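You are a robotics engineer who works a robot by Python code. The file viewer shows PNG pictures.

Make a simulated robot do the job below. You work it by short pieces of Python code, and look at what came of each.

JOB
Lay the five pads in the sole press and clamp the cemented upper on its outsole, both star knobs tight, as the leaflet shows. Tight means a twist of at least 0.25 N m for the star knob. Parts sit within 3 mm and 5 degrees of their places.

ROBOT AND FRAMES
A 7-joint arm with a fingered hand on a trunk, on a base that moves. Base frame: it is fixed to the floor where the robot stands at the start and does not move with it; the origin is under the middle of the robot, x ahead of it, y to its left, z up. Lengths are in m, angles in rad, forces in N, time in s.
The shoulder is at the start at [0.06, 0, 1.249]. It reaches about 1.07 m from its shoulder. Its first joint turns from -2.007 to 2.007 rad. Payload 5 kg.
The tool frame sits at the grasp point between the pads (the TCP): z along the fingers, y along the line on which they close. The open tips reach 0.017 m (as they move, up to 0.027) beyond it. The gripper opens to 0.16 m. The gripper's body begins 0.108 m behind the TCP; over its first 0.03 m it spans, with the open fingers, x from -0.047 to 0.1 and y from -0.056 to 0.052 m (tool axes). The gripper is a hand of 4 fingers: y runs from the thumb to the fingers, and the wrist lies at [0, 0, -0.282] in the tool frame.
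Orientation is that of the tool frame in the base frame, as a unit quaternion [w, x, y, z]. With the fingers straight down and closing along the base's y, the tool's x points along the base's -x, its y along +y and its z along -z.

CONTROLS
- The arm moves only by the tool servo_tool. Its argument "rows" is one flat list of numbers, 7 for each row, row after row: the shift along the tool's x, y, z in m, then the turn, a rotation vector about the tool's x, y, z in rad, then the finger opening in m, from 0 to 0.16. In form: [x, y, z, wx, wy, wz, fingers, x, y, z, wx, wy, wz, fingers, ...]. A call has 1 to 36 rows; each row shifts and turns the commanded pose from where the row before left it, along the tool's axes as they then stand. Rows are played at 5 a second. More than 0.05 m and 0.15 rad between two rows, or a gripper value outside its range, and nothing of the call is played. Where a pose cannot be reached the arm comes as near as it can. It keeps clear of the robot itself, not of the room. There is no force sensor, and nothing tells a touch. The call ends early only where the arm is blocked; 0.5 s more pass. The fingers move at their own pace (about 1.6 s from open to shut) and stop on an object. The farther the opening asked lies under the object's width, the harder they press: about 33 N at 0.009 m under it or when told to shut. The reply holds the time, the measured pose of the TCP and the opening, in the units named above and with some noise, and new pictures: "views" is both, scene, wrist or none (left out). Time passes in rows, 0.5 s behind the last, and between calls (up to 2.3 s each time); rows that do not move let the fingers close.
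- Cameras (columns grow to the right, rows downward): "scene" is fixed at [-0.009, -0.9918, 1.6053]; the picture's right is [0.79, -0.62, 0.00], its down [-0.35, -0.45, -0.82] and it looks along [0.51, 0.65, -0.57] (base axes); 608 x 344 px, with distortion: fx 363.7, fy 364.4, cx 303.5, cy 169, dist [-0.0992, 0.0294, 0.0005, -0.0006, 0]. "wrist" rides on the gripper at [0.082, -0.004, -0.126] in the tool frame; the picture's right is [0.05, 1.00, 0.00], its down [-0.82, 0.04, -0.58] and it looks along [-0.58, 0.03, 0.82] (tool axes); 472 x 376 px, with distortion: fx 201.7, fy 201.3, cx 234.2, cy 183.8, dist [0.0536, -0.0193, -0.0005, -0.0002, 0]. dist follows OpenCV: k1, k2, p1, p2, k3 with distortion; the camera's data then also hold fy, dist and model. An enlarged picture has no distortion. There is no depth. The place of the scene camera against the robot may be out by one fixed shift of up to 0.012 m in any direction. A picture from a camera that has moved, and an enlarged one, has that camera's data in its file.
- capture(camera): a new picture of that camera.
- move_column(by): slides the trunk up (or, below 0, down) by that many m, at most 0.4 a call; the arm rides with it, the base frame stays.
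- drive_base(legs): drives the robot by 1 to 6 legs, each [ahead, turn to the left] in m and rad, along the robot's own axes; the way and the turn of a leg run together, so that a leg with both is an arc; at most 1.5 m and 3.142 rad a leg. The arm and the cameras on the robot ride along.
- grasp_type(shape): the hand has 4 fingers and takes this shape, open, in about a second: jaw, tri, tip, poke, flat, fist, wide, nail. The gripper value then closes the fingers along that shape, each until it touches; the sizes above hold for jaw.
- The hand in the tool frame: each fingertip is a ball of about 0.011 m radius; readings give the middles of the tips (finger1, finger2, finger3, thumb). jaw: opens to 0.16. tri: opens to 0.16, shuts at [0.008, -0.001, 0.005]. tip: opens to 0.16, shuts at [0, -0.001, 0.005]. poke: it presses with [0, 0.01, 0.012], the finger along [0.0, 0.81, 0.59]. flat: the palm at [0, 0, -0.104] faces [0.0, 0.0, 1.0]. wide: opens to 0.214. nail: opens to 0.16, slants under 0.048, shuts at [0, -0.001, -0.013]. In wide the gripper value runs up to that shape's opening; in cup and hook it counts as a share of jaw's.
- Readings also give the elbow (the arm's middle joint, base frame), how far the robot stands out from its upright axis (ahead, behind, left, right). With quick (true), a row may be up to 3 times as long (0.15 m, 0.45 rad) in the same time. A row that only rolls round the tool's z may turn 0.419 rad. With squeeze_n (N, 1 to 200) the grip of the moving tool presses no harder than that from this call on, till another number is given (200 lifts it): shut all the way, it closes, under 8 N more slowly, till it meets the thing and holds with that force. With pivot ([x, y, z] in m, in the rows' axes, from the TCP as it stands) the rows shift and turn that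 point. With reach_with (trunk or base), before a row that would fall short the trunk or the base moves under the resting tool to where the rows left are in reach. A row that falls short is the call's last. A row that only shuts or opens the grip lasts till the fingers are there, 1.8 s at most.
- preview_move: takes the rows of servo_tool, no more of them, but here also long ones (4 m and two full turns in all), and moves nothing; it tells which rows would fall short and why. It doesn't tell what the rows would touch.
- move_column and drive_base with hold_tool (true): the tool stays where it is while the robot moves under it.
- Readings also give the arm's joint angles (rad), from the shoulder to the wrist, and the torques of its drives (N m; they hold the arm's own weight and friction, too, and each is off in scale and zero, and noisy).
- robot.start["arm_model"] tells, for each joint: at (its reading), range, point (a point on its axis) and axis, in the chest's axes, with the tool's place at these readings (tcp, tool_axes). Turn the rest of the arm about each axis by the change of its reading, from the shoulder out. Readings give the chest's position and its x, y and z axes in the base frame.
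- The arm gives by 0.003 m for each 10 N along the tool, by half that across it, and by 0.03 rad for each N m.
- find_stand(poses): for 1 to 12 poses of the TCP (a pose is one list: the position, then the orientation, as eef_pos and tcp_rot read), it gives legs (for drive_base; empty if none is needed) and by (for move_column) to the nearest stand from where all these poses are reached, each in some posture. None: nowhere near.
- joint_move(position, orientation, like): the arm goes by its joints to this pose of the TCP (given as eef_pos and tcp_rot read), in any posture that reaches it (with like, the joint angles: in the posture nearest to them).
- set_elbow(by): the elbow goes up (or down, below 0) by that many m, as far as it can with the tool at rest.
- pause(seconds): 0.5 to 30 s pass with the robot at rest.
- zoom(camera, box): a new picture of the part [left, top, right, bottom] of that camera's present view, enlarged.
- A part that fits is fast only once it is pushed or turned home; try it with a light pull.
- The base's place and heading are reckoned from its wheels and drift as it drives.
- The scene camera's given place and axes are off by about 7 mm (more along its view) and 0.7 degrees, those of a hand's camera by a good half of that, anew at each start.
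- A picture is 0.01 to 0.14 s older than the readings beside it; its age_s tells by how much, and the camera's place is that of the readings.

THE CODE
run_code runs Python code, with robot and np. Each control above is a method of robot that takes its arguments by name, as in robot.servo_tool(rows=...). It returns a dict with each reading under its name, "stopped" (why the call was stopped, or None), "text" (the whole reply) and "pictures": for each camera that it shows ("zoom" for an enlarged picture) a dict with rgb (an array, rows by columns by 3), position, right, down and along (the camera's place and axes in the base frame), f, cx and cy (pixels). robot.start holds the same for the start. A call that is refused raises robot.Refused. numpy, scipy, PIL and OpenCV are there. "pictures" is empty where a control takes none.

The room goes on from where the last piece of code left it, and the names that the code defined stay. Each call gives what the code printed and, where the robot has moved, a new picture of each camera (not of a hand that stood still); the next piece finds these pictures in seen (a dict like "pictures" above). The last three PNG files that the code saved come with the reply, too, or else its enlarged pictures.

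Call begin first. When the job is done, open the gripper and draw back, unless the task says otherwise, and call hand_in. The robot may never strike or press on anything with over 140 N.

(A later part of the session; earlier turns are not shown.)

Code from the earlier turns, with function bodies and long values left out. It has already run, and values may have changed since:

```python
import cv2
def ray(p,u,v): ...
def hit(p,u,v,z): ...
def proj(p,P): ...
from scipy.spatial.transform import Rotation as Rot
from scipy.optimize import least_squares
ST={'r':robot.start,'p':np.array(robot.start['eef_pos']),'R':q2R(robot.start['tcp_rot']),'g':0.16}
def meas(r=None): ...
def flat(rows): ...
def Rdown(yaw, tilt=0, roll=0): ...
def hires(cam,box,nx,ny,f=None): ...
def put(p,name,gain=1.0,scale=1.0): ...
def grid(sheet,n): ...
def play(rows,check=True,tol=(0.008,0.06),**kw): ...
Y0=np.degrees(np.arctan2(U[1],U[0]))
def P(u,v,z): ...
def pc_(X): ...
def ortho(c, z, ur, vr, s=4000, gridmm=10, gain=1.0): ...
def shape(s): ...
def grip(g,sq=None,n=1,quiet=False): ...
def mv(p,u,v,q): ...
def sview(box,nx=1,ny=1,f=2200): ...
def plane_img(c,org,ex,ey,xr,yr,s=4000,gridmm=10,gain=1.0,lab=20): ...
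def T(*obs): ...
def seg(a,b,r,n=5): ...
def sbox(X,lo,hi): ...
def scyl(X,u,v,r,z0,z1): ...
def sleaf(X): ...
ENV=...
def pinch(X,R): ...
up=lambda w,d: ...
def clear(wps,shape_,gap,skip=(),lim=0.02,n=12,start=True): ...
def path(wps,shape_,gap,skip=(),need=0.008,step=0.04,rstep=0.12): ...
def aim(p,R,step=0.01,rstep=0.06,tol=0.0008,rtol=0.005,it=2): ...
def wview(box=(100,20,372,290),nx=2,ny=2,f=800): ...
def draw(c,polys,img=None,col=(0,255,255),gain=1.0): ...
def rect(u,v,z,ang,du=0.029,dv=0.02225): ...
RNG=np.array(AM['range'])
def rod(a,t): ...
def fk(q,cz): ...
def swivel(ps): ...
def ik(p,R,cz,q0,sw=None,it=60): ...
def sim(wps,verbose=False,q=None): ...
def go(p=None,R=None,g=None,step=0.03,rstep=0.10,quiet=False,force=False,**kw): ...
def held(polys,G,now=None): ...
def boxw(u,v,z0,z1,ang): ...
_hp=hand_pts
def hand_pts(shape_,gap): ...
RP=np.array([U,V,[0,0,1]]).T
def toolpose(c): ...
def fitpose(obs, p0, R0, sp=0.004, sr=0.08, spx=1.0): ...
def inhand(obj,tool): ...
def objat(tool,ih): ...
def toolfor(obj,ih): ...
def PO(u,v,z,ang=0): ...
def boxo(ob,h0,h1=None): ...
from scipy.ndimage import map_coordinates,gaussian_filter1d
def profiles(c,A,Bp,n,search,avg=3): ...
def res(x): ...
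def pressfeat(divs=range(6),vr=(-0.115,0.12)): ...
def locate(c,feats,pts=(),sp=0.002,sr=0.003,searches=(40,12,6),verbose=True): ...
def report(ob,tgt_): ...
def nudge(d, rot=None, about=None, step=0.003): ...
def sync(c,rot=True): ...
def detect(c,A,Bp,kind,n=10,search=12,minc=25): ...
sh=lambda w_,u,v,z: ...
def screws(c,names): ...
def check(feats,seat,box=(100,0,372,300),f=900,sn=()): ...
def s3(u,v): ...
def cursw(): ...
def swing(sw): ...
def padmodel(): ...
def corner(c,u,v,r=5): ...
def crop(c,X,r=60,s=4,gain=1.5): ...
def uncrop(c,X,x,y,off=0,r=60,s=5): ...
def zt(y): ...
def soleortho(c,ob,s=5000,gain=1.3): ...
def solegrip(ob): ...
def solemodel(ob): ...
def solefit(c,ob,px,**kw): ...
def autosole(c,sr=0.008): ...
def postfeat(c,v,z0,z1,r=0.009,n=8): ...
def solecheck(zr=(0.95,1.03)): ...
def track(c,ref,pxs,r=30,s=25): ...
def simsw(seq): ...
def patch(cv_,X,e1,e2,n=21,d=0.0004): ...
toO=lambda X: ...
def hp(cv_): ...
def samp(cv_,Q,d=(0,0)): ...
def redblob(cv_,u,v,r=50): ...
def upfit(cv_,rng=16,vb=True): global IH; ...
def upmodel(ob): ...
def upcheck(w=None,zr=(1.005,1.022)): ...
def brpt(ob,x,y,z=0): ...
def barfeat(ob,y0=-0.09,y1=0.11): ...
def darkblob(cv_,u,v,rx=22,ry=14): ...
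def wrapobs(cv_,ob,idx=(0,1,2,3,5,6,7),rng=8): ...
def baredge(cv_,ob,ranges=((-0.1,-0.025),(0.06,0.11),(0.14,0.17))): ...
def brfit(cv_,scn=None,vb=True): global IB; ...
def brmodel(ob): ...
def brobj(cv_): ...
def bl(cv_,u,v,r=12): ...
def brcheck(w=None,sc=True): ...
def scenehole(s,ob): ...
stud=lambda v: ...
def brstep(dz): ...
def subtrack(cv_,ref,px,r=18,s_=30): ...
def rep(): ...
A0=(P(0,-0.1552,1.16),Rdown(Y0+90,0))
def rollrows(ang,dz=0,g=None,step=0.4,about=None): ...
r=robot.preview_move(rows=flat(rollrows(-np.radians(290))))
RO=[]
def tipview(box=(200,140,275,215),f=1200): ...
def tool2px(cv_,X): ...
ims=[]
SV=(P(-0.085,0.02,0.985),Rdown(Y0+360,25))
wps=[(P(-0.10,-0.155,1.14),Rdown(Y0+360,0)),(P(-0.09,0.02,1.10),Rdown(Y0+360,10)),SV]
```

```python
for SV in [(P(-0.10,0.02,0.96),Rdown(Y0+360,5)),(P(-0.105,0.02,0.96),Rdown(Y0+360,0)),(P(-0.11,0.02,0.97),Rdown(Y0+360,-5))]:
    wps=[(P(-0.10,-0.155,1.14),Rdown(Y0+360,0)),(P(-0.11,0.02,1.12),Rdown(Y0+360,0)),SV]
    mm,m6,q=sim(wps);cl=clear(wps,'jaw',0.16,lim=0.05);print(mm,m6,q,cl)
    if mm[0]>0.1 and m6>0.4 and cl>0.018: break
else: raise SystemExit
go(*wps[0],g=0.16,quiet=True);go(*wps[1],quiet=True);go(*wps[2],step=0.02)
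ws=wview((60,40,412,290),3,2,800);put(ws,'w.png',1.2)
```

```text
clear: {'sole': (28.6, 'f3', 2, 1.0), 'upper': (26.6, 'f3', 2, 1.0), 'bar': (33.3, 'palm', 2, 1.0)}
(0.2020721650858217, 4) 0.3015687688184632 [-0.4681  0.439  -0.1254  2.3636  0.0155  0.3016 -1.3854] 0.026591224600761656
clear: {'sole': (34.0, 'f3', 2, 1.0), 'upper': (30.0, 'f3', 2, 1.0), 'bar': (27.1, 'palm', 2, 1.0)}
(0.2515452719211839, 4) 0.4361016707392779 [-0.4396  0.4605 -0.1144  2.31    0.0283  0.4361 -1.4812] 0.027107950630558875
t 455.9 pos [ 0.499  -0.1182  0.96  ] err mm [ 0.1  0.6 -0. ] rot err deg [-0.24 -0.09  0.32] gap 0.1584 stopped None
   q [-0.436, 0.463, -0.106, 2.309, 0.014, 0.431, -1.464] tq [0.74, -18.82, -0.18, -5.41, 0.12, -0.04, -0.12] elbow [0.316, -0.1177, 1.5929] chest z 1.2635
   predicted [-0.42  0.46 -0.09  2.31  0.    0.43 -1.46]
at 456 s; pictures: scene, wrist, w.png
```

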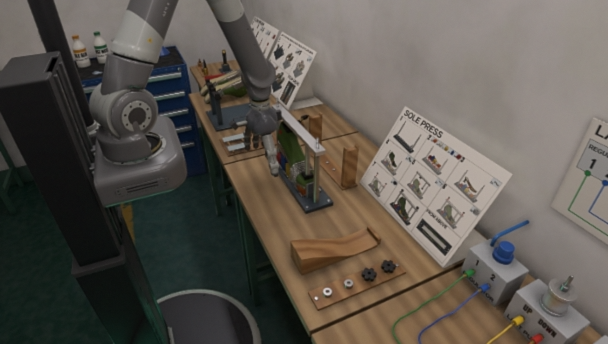

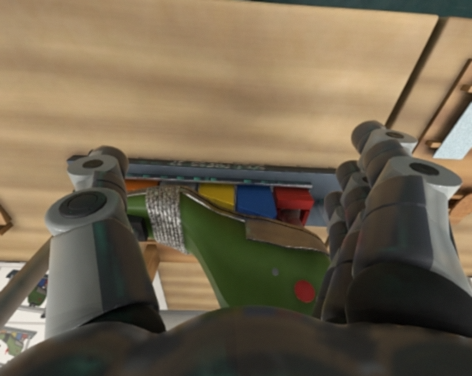

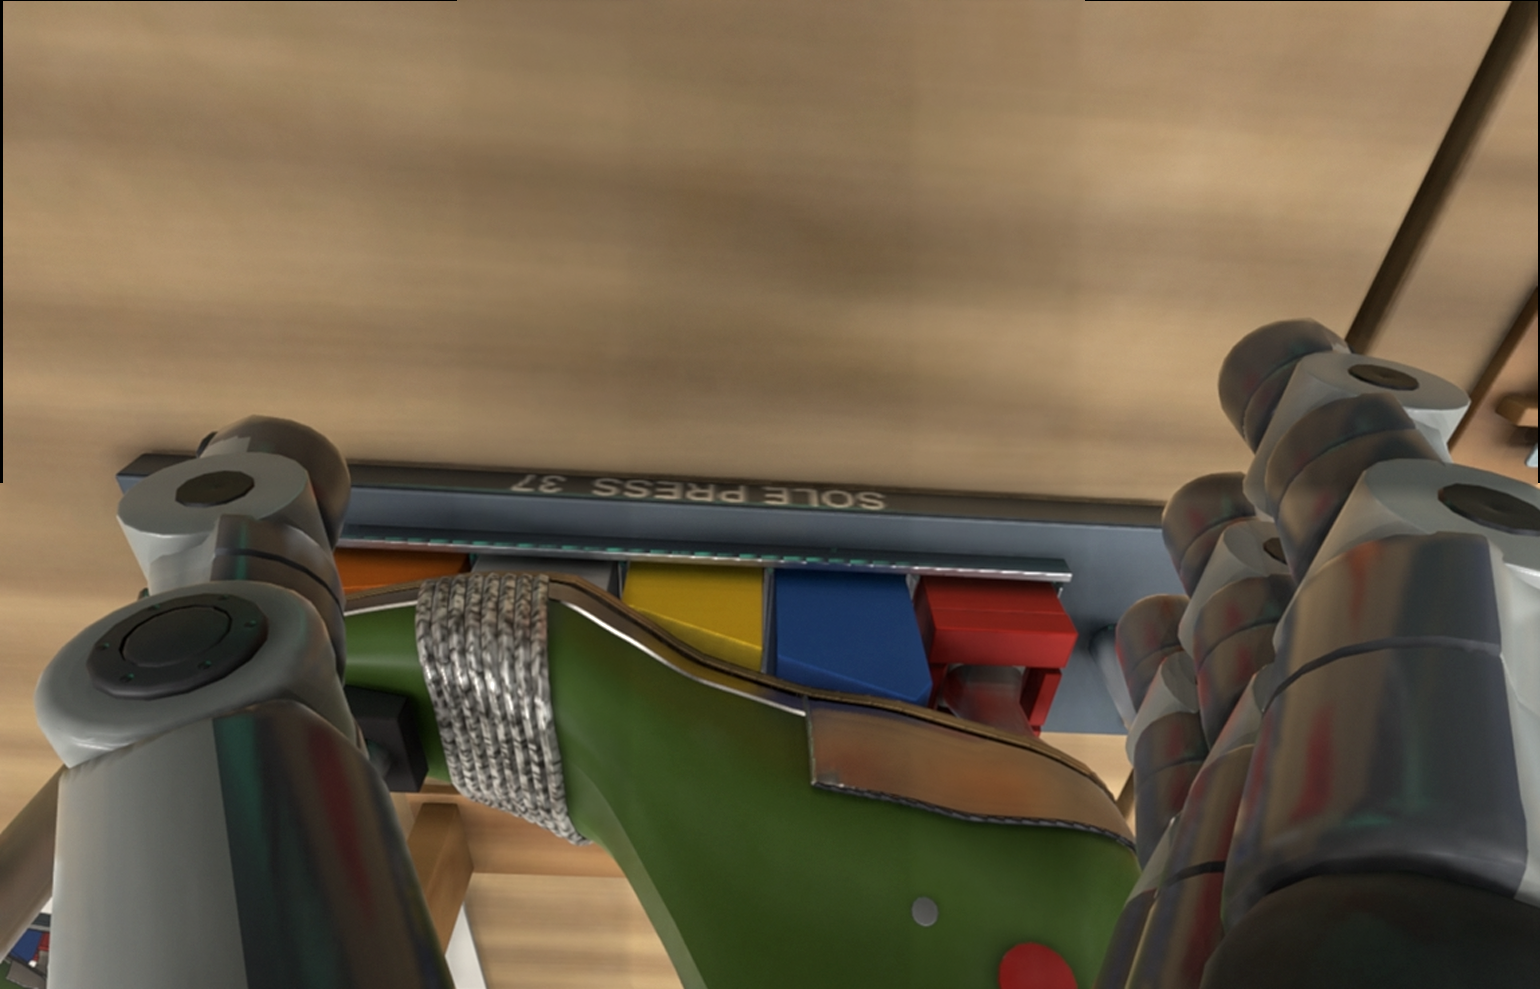

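```python
H=(P(-0.105,0.125,0.975),Rdown(Y0+360,0));Tt=(P(-0.105,-0.115,0.945),Rdown(Y0+360,-4))
simsw([H,Tt]);print(clear([H,Tt],'jaw',0.16,lim=0.05))
go(*H,quiet=True);wh=wview((160,150,310,300),2,2,1100);put(wh['rgb'][::-1,::-1],'h.png',1.3)
go(*Tt);wto=wview((160,120,310,270),2,2,1100);put(wto['rgb'][::-1,::-1],'t.png',1.3)
```

```text
[-105.  125.  975.] [-0.67  0.49 -0.12  2.18 -0.02  0.56 -1.26] sw 3 margin [0.28 4.  ] q6 0.46
   [-105. -115.  945.] [-0.07  0.5  -0.1   2.31 -0.    0.47 -1.82] sw 3 margin [0.25 4.  ] q6 0.47
clear: {'postN': (40.9, 'palm', 1, 1.0), 'postF': (46.1, 'palm', 1, 0.0), 'sole': (33.6, 'f3', 1, 0.64), 'upper': (24.0, 'f3', 1, 1.0), 'bar': (17.5, 'palm', 1, 1.0)}
0.017516312588677953
t 459.3 pos [ 0.4706 -0.2504  0.9469] err mm [1.7 0.  1.9] rot err deg [0.14 0.02 0.19] gap 0.1584 stopped None
   q [-0.073, 0.501, -0.103, 2.304, 0.003, 0.476, -1.838] tq [0.03, -18.44, -0.53, -5.48, -0.11, 0.15, 0.01] elbow [0.3309, -0.1961, 1.5824] chest z 1.2631
   predicted [-0.06  0.5  -0.09  2.31 -0.02  0.47 -1.81]
at 459 s; pictures: scene, wrist, h.png, t.png
```

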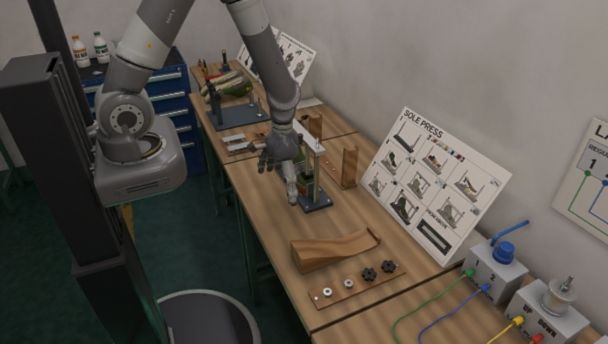

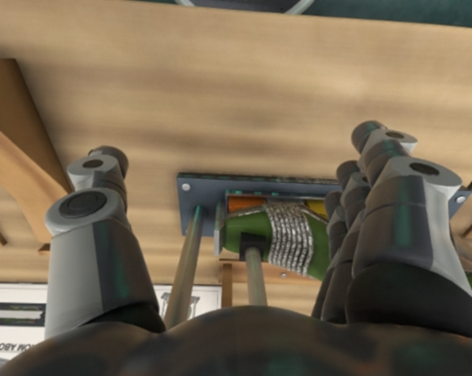

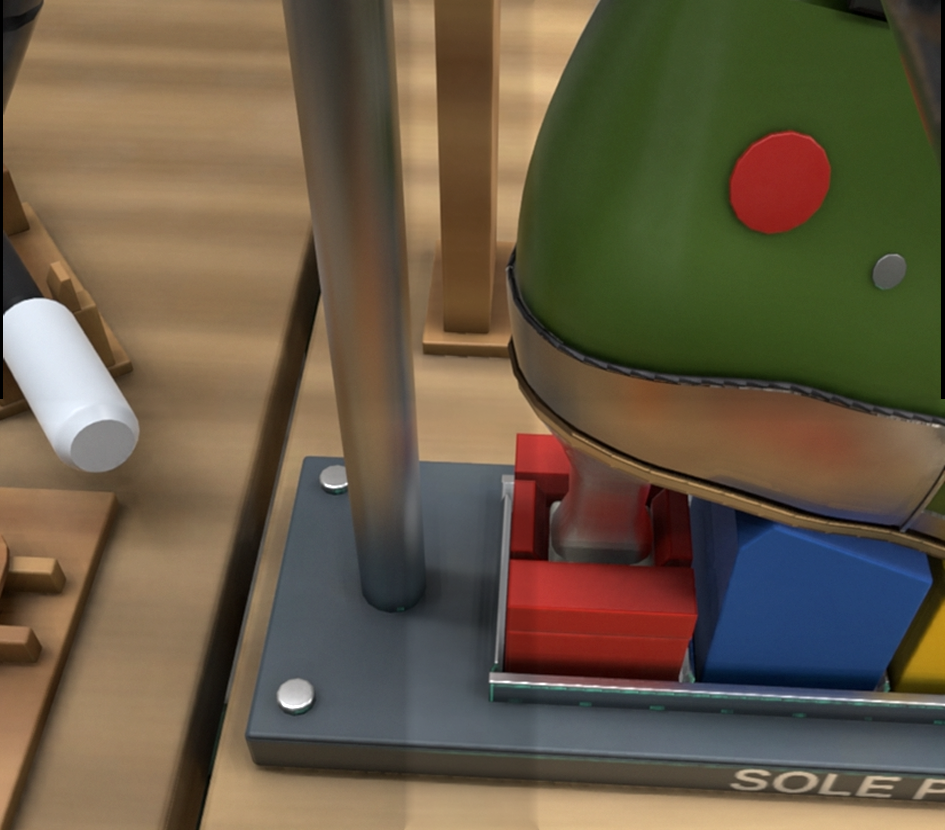

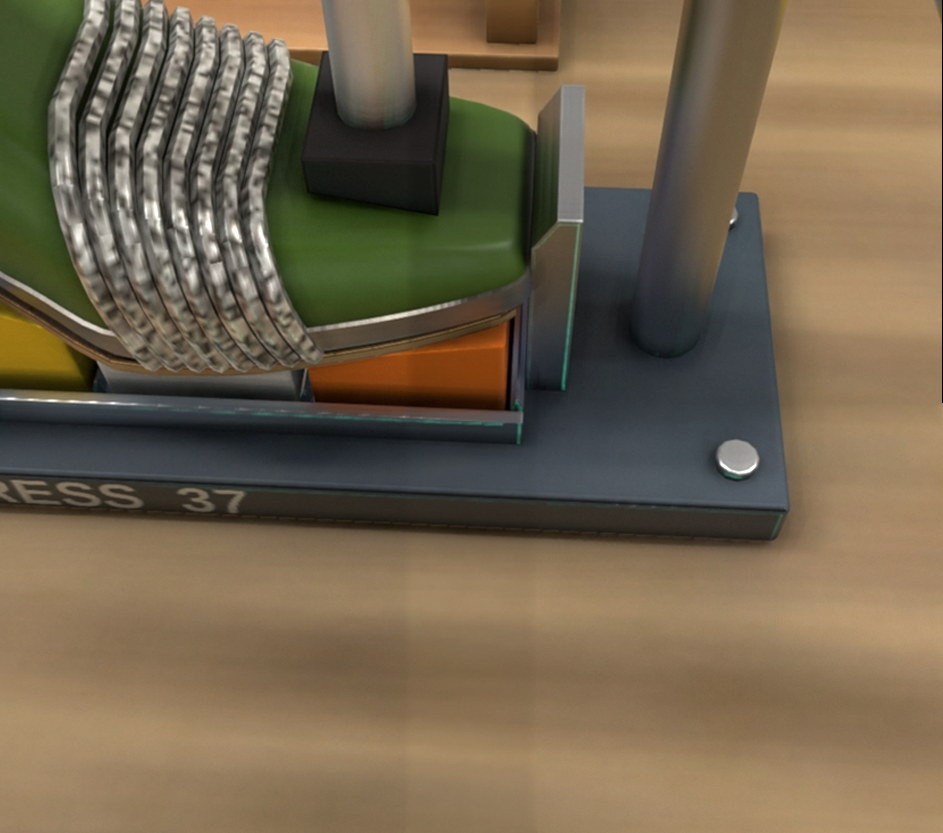

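```python
ENV['board']=lambda X:sbox(X,(-0.17,-0.503,0.85),(0.09,-0.452,0.856))
wps=[(P(-0.12,-0.125,1.06),Rdown(Y0+360,0)),(P(-0.10,-0.36,1.06),Rdown(Y0+360,0)),(P(-0.09,-0.43,1.03),Rdown(Y0+270,0)),(P(-0.07,-0.477,0.98),Rdown(Y0+180,0))]
simsw(wps);print(clear(wps,'jaw',0.16,lim=0.05))
go(*wps[0],quiet=True);go(*wps[1],g=0.1,quiet=True);go(*wps[2],rstep=0.14,quiet=True)
wk1=wview((120,0,350,230),2,2,1000)
go(*wps[3],rstep=0.14);shape('tip');grip(0.06)
wk2=wview((120,0,350,230),2,2,1000);put(wk1,'a.png',1.2);put(wk2,'w.png',1.2)
```

```text
[-120. -125. 1060.] [-0.11  0.14 -0.17  2.39 -0.14  0.71 -1.85] sw 1 margin [0.18 4.  ] q6 0.51
   [-100. -360. 1060.] [ 0.33  0.35 -0.3   2.1  -0.06  0.83 -2.53] sw 6 margin [0.19 4.  ] q6 0.72
   [ -90. -430. 1030.] [ 0.18  0.58 -0.64  1.95  0.25  0.9  -1.34] sw 19 margin [0.48 4.  ] q6 0.83
   [ -70. -477.  980.] [ 0.05  0.93 -0.94  1.8   0.64  1.1  -0.15] sw 41 margin [0.63 4.  ] q6 0.91
clear: {'postN': (40.9, 'palm', 0, 0.0), 'sole': (36.0, 'f3', 0, 0.0), 'wedge': (47.0, 'thumb', 3, 1.0), 'upper': (24.0, 'f3', 0, 0.0), 'bar': (17.5, 'palm', 0, 0.0)}
0.01751631258867785
t 468.4 pos [ 0.4242 -0.6128  0.9804] err mm [ 1.6 -1.7  0.4] rot err deg [-0.01 -0.11  0.09] gap 0.0996 stopped None
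   q [0.056, 0.929, -0.935, 1.787, 0.635, 1.094, -0.143] tq [-0.16, -23.45, -10.64, -6.74, -0.05, 0.06, -0.01] elbow [0.4132, -0.2778, 1.474] chest z 1.2631
   predicted [ 0.05  0.93 -0.94  1.8   0.64  1.09 -0.15]
gap 0.0604 tips [[0.0305, 0.1224, -0.0122], [-0.0002, 0.0401, 0.0062], [-0.03, 0.124, -0.0143], [-0.0001, -0.0431, 0.0046]]
at 472 s; pictures: scene, wrist, a.png, w.png
```

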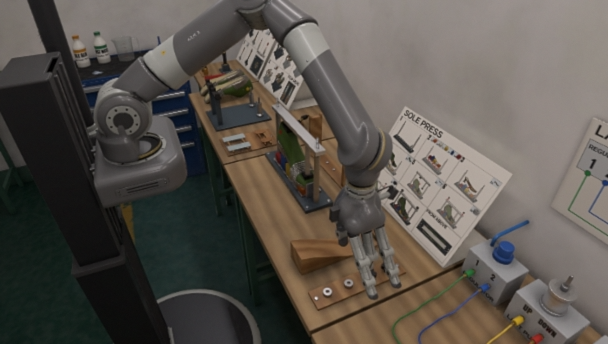

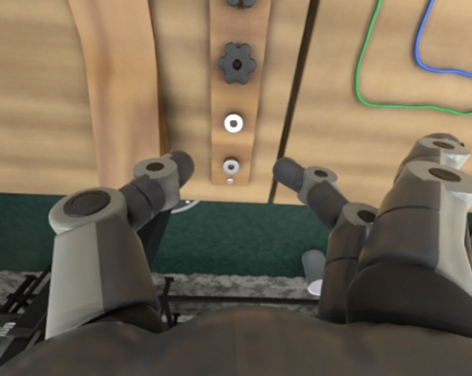

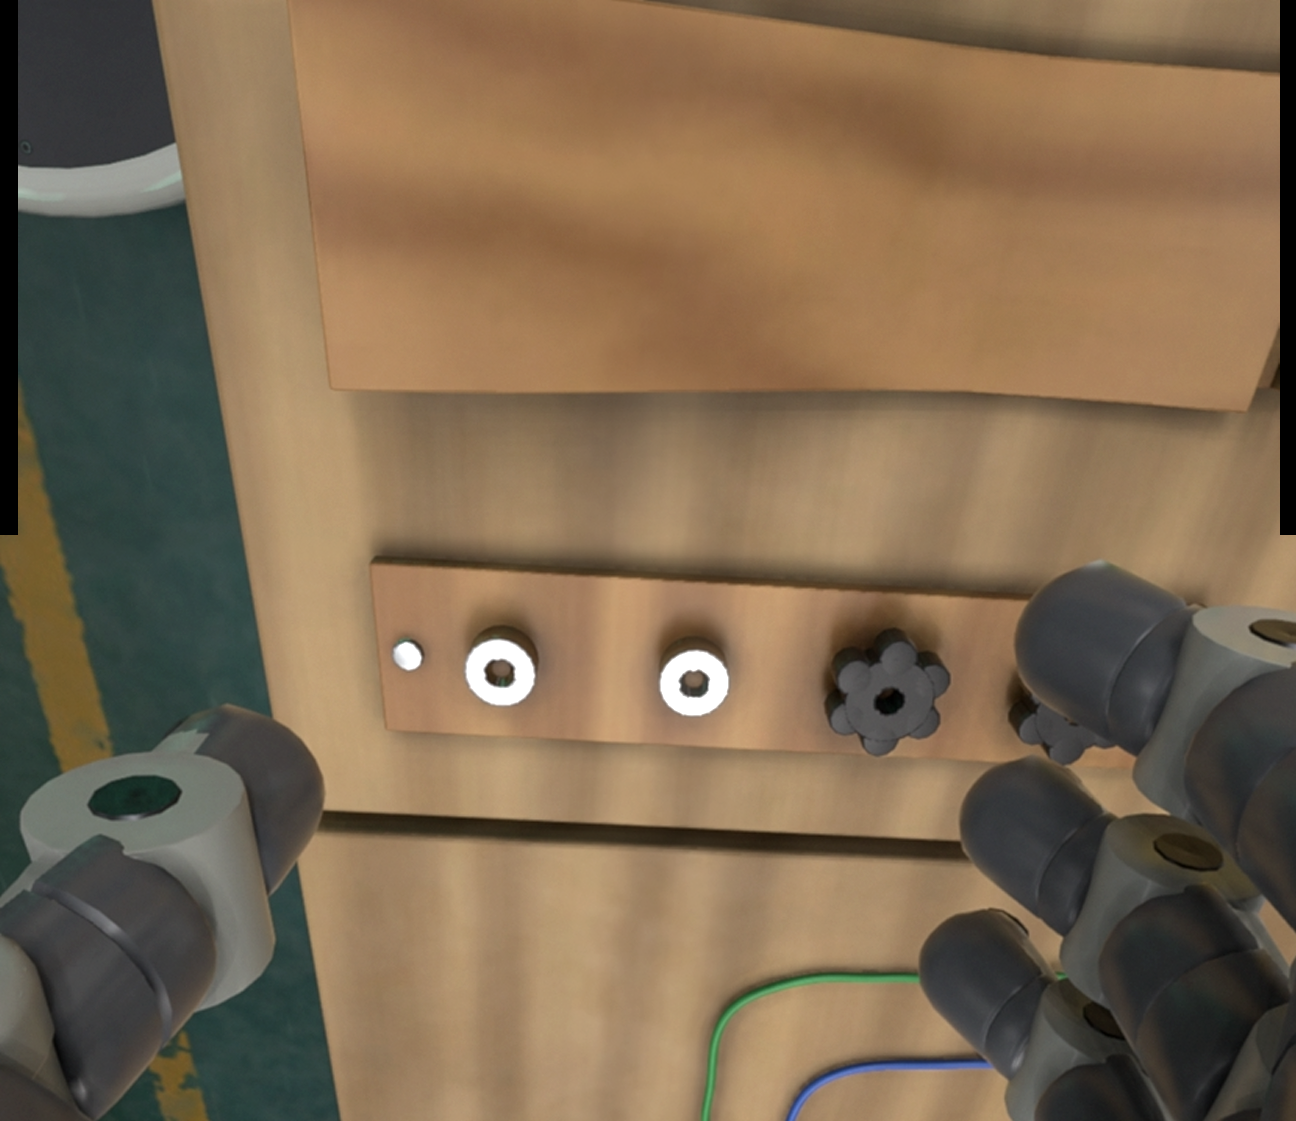

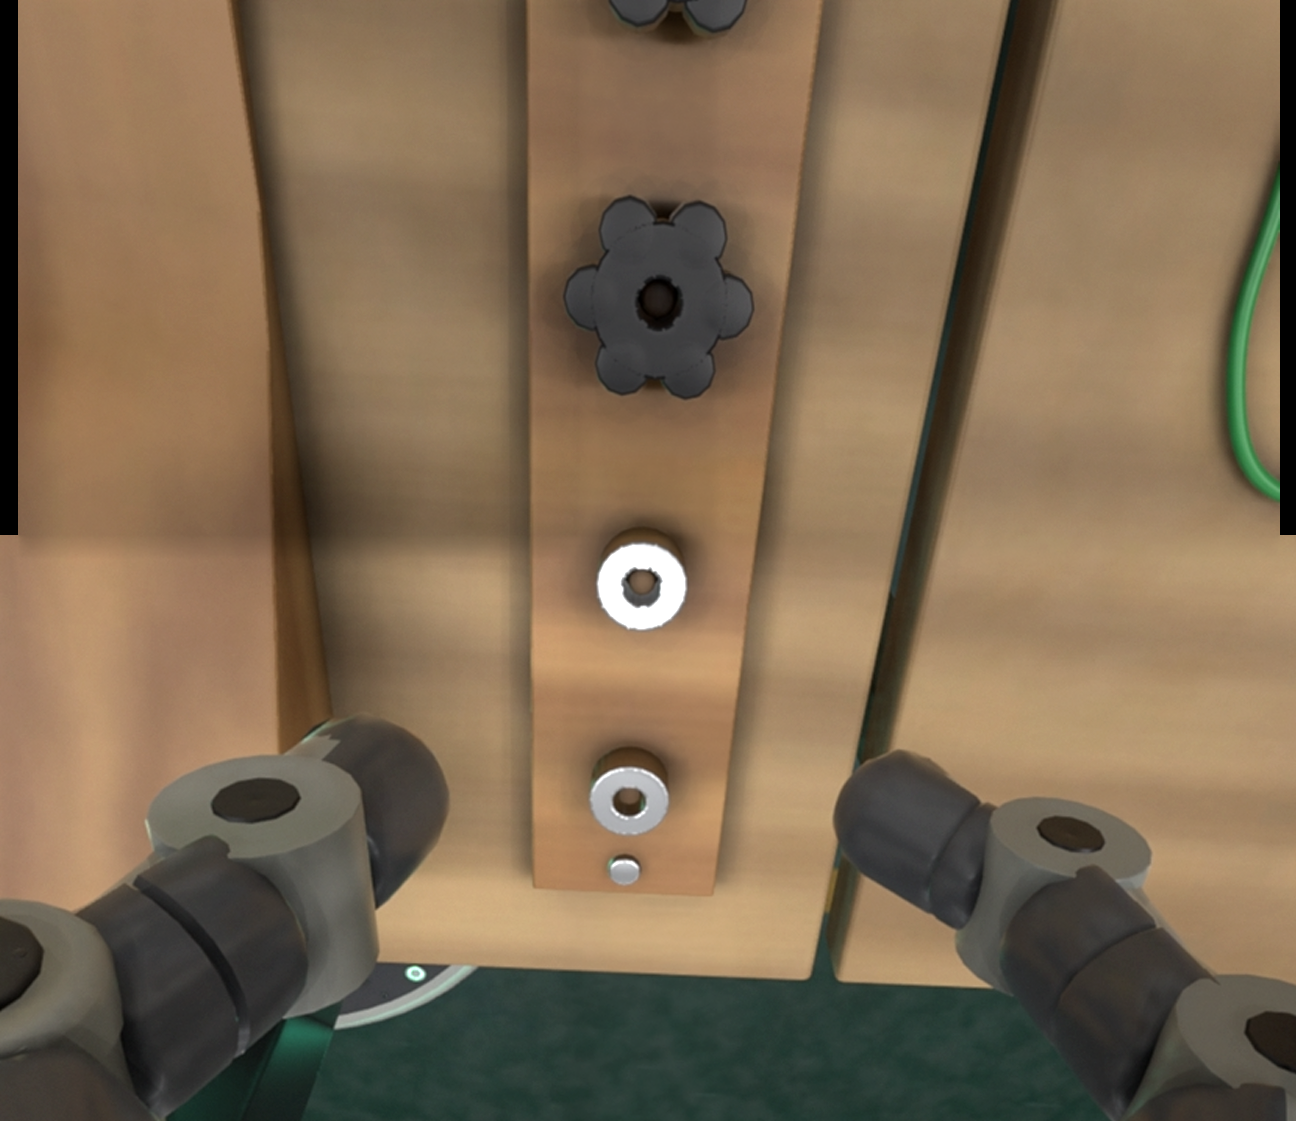

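```python
sk=sview((305,255,405,312),1,1,2400);put(sk,'s.png',1.4,2)
o1=dict(sp1=(500.5,673),sp2=(694,683),kn1=(889,701),bs=(407.5,655),c1=(371,562),c2=(386,729));o2=dict(sp1=(629.5,801),sp2=(642,586),kn1=(659,302),bs=(624.5,871),c1=(534,887),c2=(714,895))
for k in o1: print(k,T((wk1,*o1[k]),(wk2,*o2[k])))
z=hires('wrist',(205,40,270,185),1,2,1210);put(z,'z.png',1.5,1.5)
```

```text
sp1 (array([-127.8, -475.9,  872.3]), array([0.2, 0.2]))
sp2 (array([ -68.6, -476. ,  871.3]), array([0., 0.]))
kn1 (array([  -8.9, -476. ,  876.4]), array([0., 0.]))
bs (array([-157.6, -475.8,  862.9]), array([0.2, 0.2]))
c1 (array([-166.9, -448.5,  860.1]), array([0.3, 0.3]))
c2 (array([-167.4, -503.8,  859.2]), array([0.3, 0.3]))
at 472 s; pictures: s.png, z.png
```

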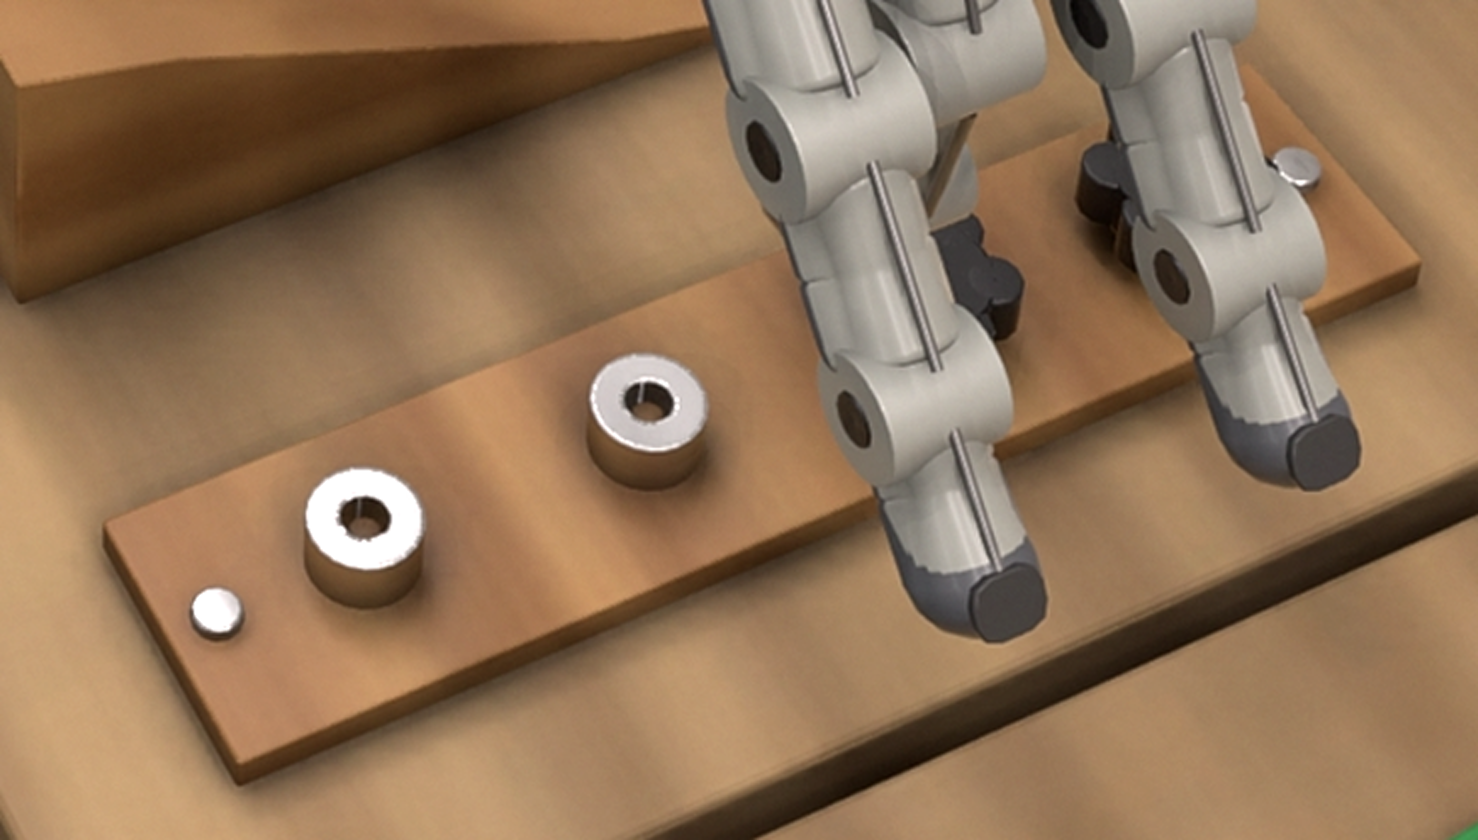

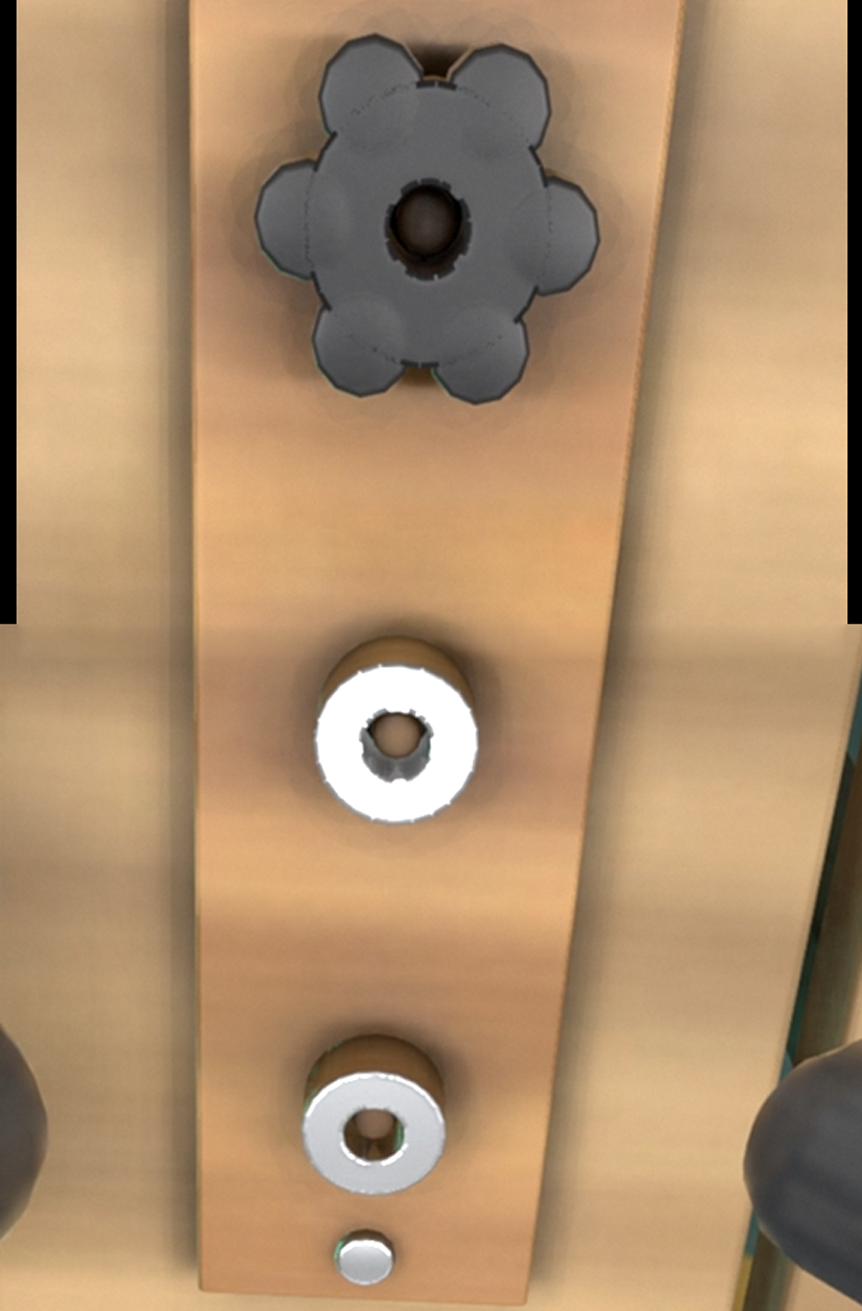

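```python
Fp=(P(-0.10,-0.477,1.05),Rdown(Y0+235,42))
simsw([Fp]);print(clear([Fp],'tip',0.06,lim=0.05))
go(*Fp,quiet=True)
sc0=seen['scene'];uv_=proj(sc0,ST['p'])[0];print(uv_,np.round(ST['R'].T@(ST['p']-sc0['position'])/np.linalg.norm(ST['p']-sc0['position']),2))
def prof():
    s=sview((int(uv_[0]-45),int(uv_[1]-35),int(uv_[0]+45),int(uv_[1]+16)),1,1,2300);p_,R_=meas()
    L=[[p_+R_@np.array([0,y,z]) for y in(-0.045,0.045)] for z in(-0.01,0,0.01,0.02)]+[[p_+R_@np.array([0,y,z]) for z in(-0.02,0.022)] for y in(-0.011,0.011)]
    a=draw(s,L,gain=1.5);u,v=proj(s,p_)[0];return cv2.getRectSubPix(a,(440,260),(float(u),float(v-40)))
ims=[]
for shp in('tip','nail'):
    if shp=='nail': shape('nail')
    for g in(0.032,0.021):
        grip(g,sq=12,n=2);ims.append(prof())
put(np.vstack([np.hstack(ims[:2]),np.hstack(ims[2:])]),'z.png',1,2)
```

```text
[-100. -477. 1050.] [-0.41  1.05 -1.14  1.87  0.02  0.91 -0.31] sw 52 margin [0.7 4. ] q6 0.91
clear: {}
0.059562909387475424
[339.513  235.0299] [ 1.   -0.02  0.05]
gap 0.0311 tips [[0.0299, 0.124, -0.0138], [0.0007, 0.0246, 0.0063], [-0.0302, 0.1221, -0.0124], [0.0004, -0.0276, 0.0036]]
gap 0.0214 tips [[0.0297, 0.121, -0.0122], [0.0001, 0.02, 0.0065], [-0.0302, 0.1241, -0.0135], [0.0003, -0.0233, 0.0037]]
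gap 0.0337 tips [[0.0294, 0.122, -0.0126], [0.0, 0.0271, -0.0122], [-0.03, 0.1251, -0.0151], [0.0002, -0.0289, -0.0145]]
gap 0.0213 tips [[0.0298, 0.1254, -0.0151], [0.0002, 0.0209, -0.0116], [-0.0296, 0.1228, -0.0132], [-0.0006, -0.0229, -0.0141]]
at 483 s; pictures: scene, wrist, z.png
```

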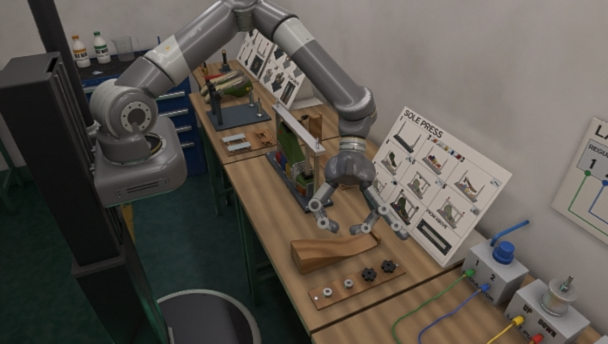

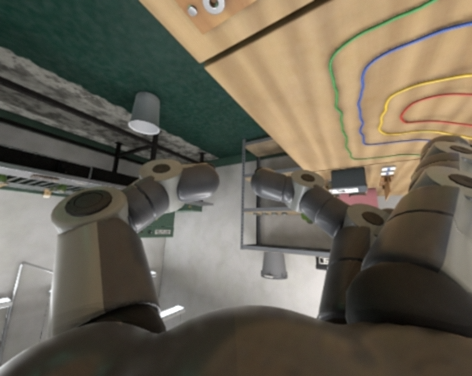

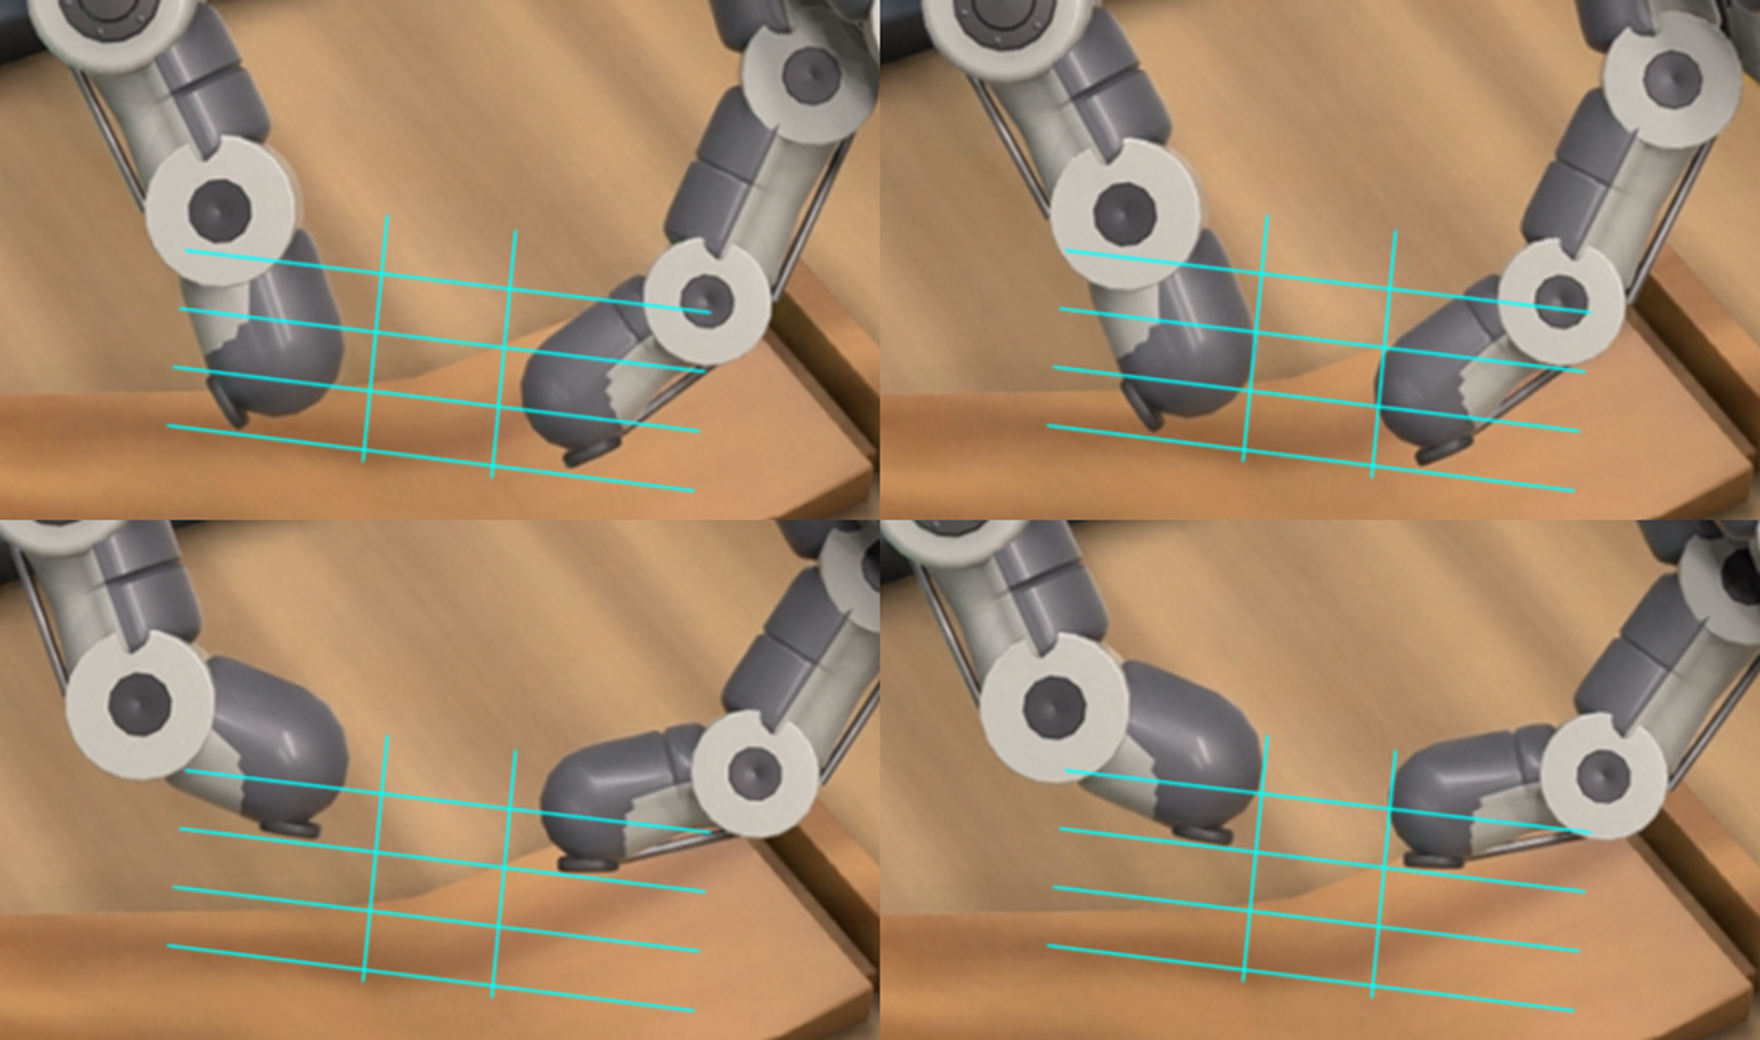

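```python
grip(0.0,sq=5,n=3);robot.pause(seconds=1.0);grip(0.0,n=1)
grip(0.0,sq=10,n=4)
grip(0.032,sq=5,n=2)
```

```text
gap 0.0001 tips [[0.0299, 0.1114, -0.005], [-0.0006, 0.0063, -0.0121], [-0.0294, 0.1133, -0.005], [-0.0001, -0.0122, -0.0137]]
gap 0.0001 tips [[0.0299, 0.1003, 0.0022], [-0.0006, 0.0063, -0.0121], [-0.0293, 0.0997, 0.003], [-0.0001, -0.0122, -0.0137]]
gap 0.0001 tips [[0.0298, 0.0947, 0.0056], [-0.0004, 0.0065, -0.012], [-0.0299, 0.0952, 0.0038], [-0.0001, -0.0122, -0.0137]]
gap 0.0301 tips [[0.0301, 0.1192, -0.0102], [0.0001, 0.026, -0.0124], [-0.0302, 0.1247, -0.0144], [0.0, -0.029, -0.014]]
at 489 s; pictures: scene, wrist
```

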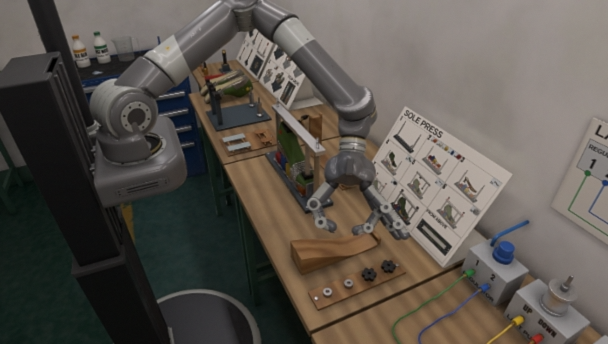

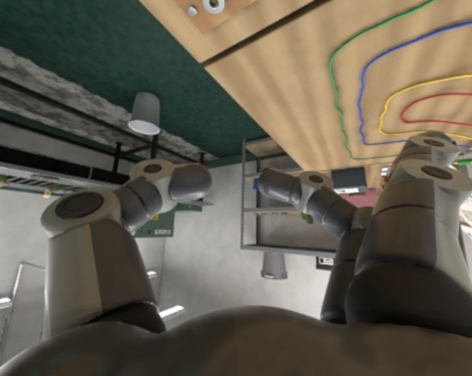

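```python
print('cable',[np.round(pc_(hit(wk1,u,v,0.853))*1000) for u,v in[(706,1100),(730,1005),(830,978),(915,978)]])
_hp0=_hp
def hand_pts(shape_,gap):
    L=_hp0(shape_,gap)
    if shape_=='nail':
        h=gap/2
        L['thumb']=np.array(seg((0,-0.04,-0.108),(0,-h-0.056,-0.053),0.016)+seg((0,-h-0.056,-0.053),(0,-h-0.037,-0.021),0.013)+seg((0,-h-0.037,-0.021),(0,-h-0.012,-0.014),0.012))
        L['f2']=np.array(seg((0,0.04,-0.108),(0,h+0.048,-0.053),0.013)+seg((0,h+0.048,-0.053),(0,h+0.035,-0.021),0.011)+seg((0,h+0.035,-0.021),(0,h+0.0105,-0.012),0.0105))
    for x,nm in [(0.03,'f1'),(-0.03,'f3')]:
        if shape_ in('tip','nail') or (shape_=='tri' and x<0):
            L[nm]=np.r_[L[nm],np.array(seg((x,0.04,-0.108),(x,0.095,0.005),0.013,9))]
    return L
def wedge(X):
    top=np.interp(X[:,0],[-0.159,-0.10,-0.03,0.0,0.075],[0.917,0.905,0.876,0.864,0.861])
    q=np.c_[np.abs(X[:,0]+0.042)-0.117,np.abs(X[:,1]+0.357)-0.0365,(X[:,2]-top)*0.94]
    return np.minimum(np.linalg.norm(np.maximum(q,0),axis=1)+np.minimum(q.max(1),0),sbox(X,(0.08,-0.388,0.85),(0.09,-0.326,0.873)))
ENV['wedge']=wedge
ENV['sp1']=lambda X:scyl(X,-0.128,-0.476,0.011,0.85,0.872);ENV['kn1']=lambda X:scyl(X,-0.009,-0.476,0.022,0.85,0.877);ENV['kn2']=lambda X:scyl(X,0.051,-0.476,0.022,0.85,0.877)
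NP=np.array([0,-0.0008,-0.013])
def npose(u,v,z,yaw): R=Rdown(Y0+yaw,0);return P(u,v,z)-R@NP,R
GS=npose(-0.0686,-0.476,0.8585+0.012,165)
wps=[up(GS,0.12),up(GS,0.03),GS];simsw(wps);clear(wps,'nail',0.033,lim=0.03)
go(*wps[0],quiet=True);go(*wps[1],step=0.02)
def nview(): return wview((195,130,275,235),1,1,1200)
w_=nview();put(w_,'z.png',1.2,1.5);print(w_['rgb'].shape)
```

```text
cable [array([ -44., -680.,  853.]), array([ -39., -624.,  853.]), array([  -1., -607.,  853.]), array([  33., -605.,  853.])]
   [ -69. -477.  978.] [ 0.01  0.98 -1.    1.79  0.69  1.15  0.06] sw 44 margin [0.73 4.  ] q6 0.96
   [ -69. -477.  888.] [ 0.08  1.12 -0.89  1.76  0.87  1.02  0.02] sw 45 margin [0.78 4.  ] q6 1.02
   [ -69. -477.  858.] [ 0.1   1.17 -0.85  1.74  0.93  0.99  0.01] sw 45 margin [0.82 4.  ] q6 0.99
clear: {'table': (-10.5, 'f1', 2, 1.0), 'wedge': (11.0, 'thumb', 2, 1.0), 'board': (3.0, 'f2', 2, 1.0), 'kn1': (24.9, 'thumb', 2, 0.82)}
t 493.5 pos [ 0.426  -0.6129  0.8864] err mm [ 2.2 -1.7 -1.1] rot err deg [-0.03 -0.11  0.43] gap 0.0302 stopped None
   q [0.077, 1.126, -0.89, 1.759, 0.88, 1.025, 0.016] tq [-0.12, -25.5, -11.17, -4.78, -0.01, -0.08, -0.03] elbow [0.4467, -0.2948, 1.4055] chest z 1.2633
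   predicted [ 0.08  1.13 -0.89  1.76  0.88  1.03  0.02]
(644, 809, 3)
at 493 s; pictures: scene, wrist, z.png
```

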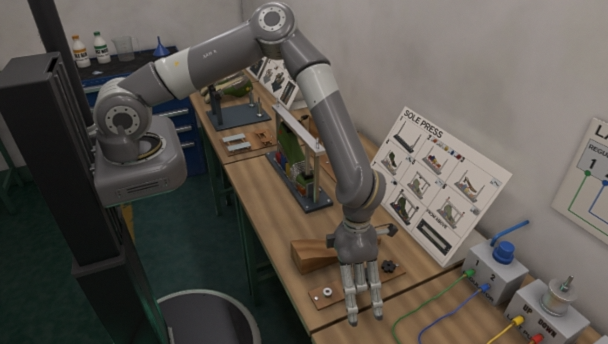

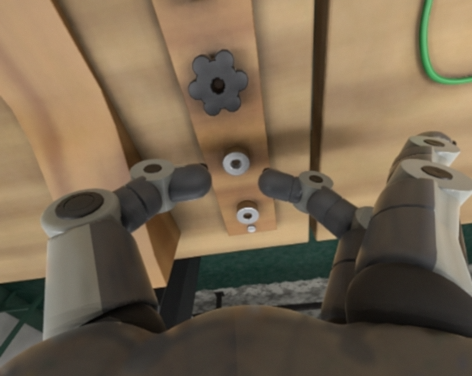

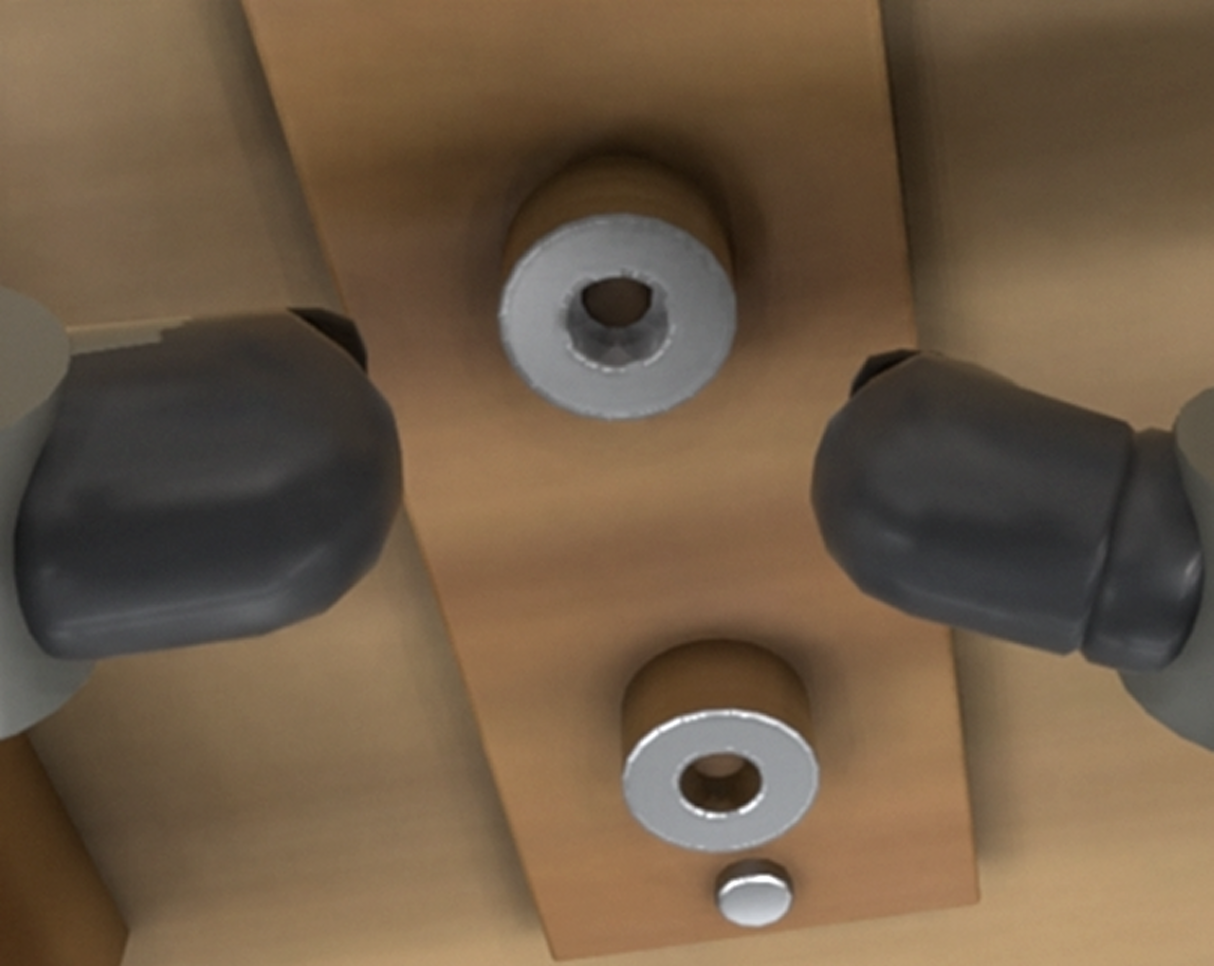

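```python
def circ(C,r,angs,n=(0,0,1)):
    n=np.array(n,float);n/=np.linalg.norm(n);a=np.array([1.,0,0])-n[0]*n;a/=np.linalg.norm(a);b=np.cross(n,a)
    return np.array(C)+r*(np.cos(angs)[:,None]*a+np.sin(angs)[:,None]*b)
def ringfit(cv_,C0,r=0.011,angs=None,searches=(20,8,4),sz=0.02,tilt=0,vb=True,sign=0):
    angs=np.linspace(0,2*np.pi,48,endpoint=False) if angs is None else np.array(angs)
    im=cv2.GaussianBlur(cv_['rgb'].astype(np.float32),(0,0),1.0);x=np.r_[C0,0,0].astype(float);z0=C0[2]
    pr=lambda x,an=angs:tool2px(cv_,circ(x[:3],r,an,(x[3],x[4],1)))
    for se in searches:
        p0=pr(x);t=pr(x,angs+0.01)-p0;N=np.c_[t[:,1],-t[:,0]];N/=np.linalg.norm(N,axis=1)[:,None]
        N*=np.sign(((p0-p0.mean(0))*N).sum(1).mean())
        ts=np.arange(-se-2,se+2.1,0.5);Q=p0[:,None]+ts[None,:,None]*N[:,None]
        pf=np.stack([map_coordinates(im[...,k],[Q[...,1],Q[...,0]],order=1) for k in range(3)],-1)
        g=np.linalg.norm(np.gradient(pf,axis=1),axis=2) if sign==0 else sign*np.gradient(pf[...,2],axis=1)
        g=g[:,4:-4];i=g.argmax(1);d=ts[4:-4][i];o=p0+d[:,None]*N
        def res(x): return np.r_[((pr(x)-o)*N).sum(1),(x[2]-z0)/sz,x[3:]/max(tilt,1e-5)]
        s_=least_squares(res,x,x_scale=[.001,.001,.001,.01,.01],loss='cauchy',f_scale=max(0.7,se/8));x=s_.x
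    e=s_.fun[:len(angs)]
    if vb: print('  ring (tool mm)',np.round(x[:3]*1000,2),'tilt',np.round(np.degrees(x[3:]),1),'inl',int((np.abs(e)<1).sum()),'/',len(e))
    return x
def tooldraw(cv_,polys,gain=1.2,img=None,col=(0,255,255)):
    p_,R_=toolpose(cv_);return draw(cv_,[p_+np.array(L)@R_.T for L in polys],gain=gain,img=img,col=col)
def pxtool(cv_,u,v,z):
    p_,R_=toolpose(cv_);o=R_.T@(cv_['position']-p_);d=R_.T@ray(cv_,u,v);return o+d*(z-o[2])/d[2]
A36=np.linspace(0,2*np.pi,37)
x=ringfit(w_,pxtool(w_,618/1.5,317/1.5,0.017),sign=-1)
put(tooldraw(w_,[circ(x[:3],0.011,A36),circ(x[:3],0.0047,A36),circ(x[:3]+[0,0,0.012],0.011,A36)]),'z.png',1,1.5)
print(np.round(pc_(ST['p']+ST['R']@x[:3])*1000,1))
```

```text
ring (tool mm) [-3.73  1.47 18.76] tilt [ 0. -0.] inl 43 / 48
[ -72.8 -477.2  868.7]
at 493 s; pictures: z.png
```

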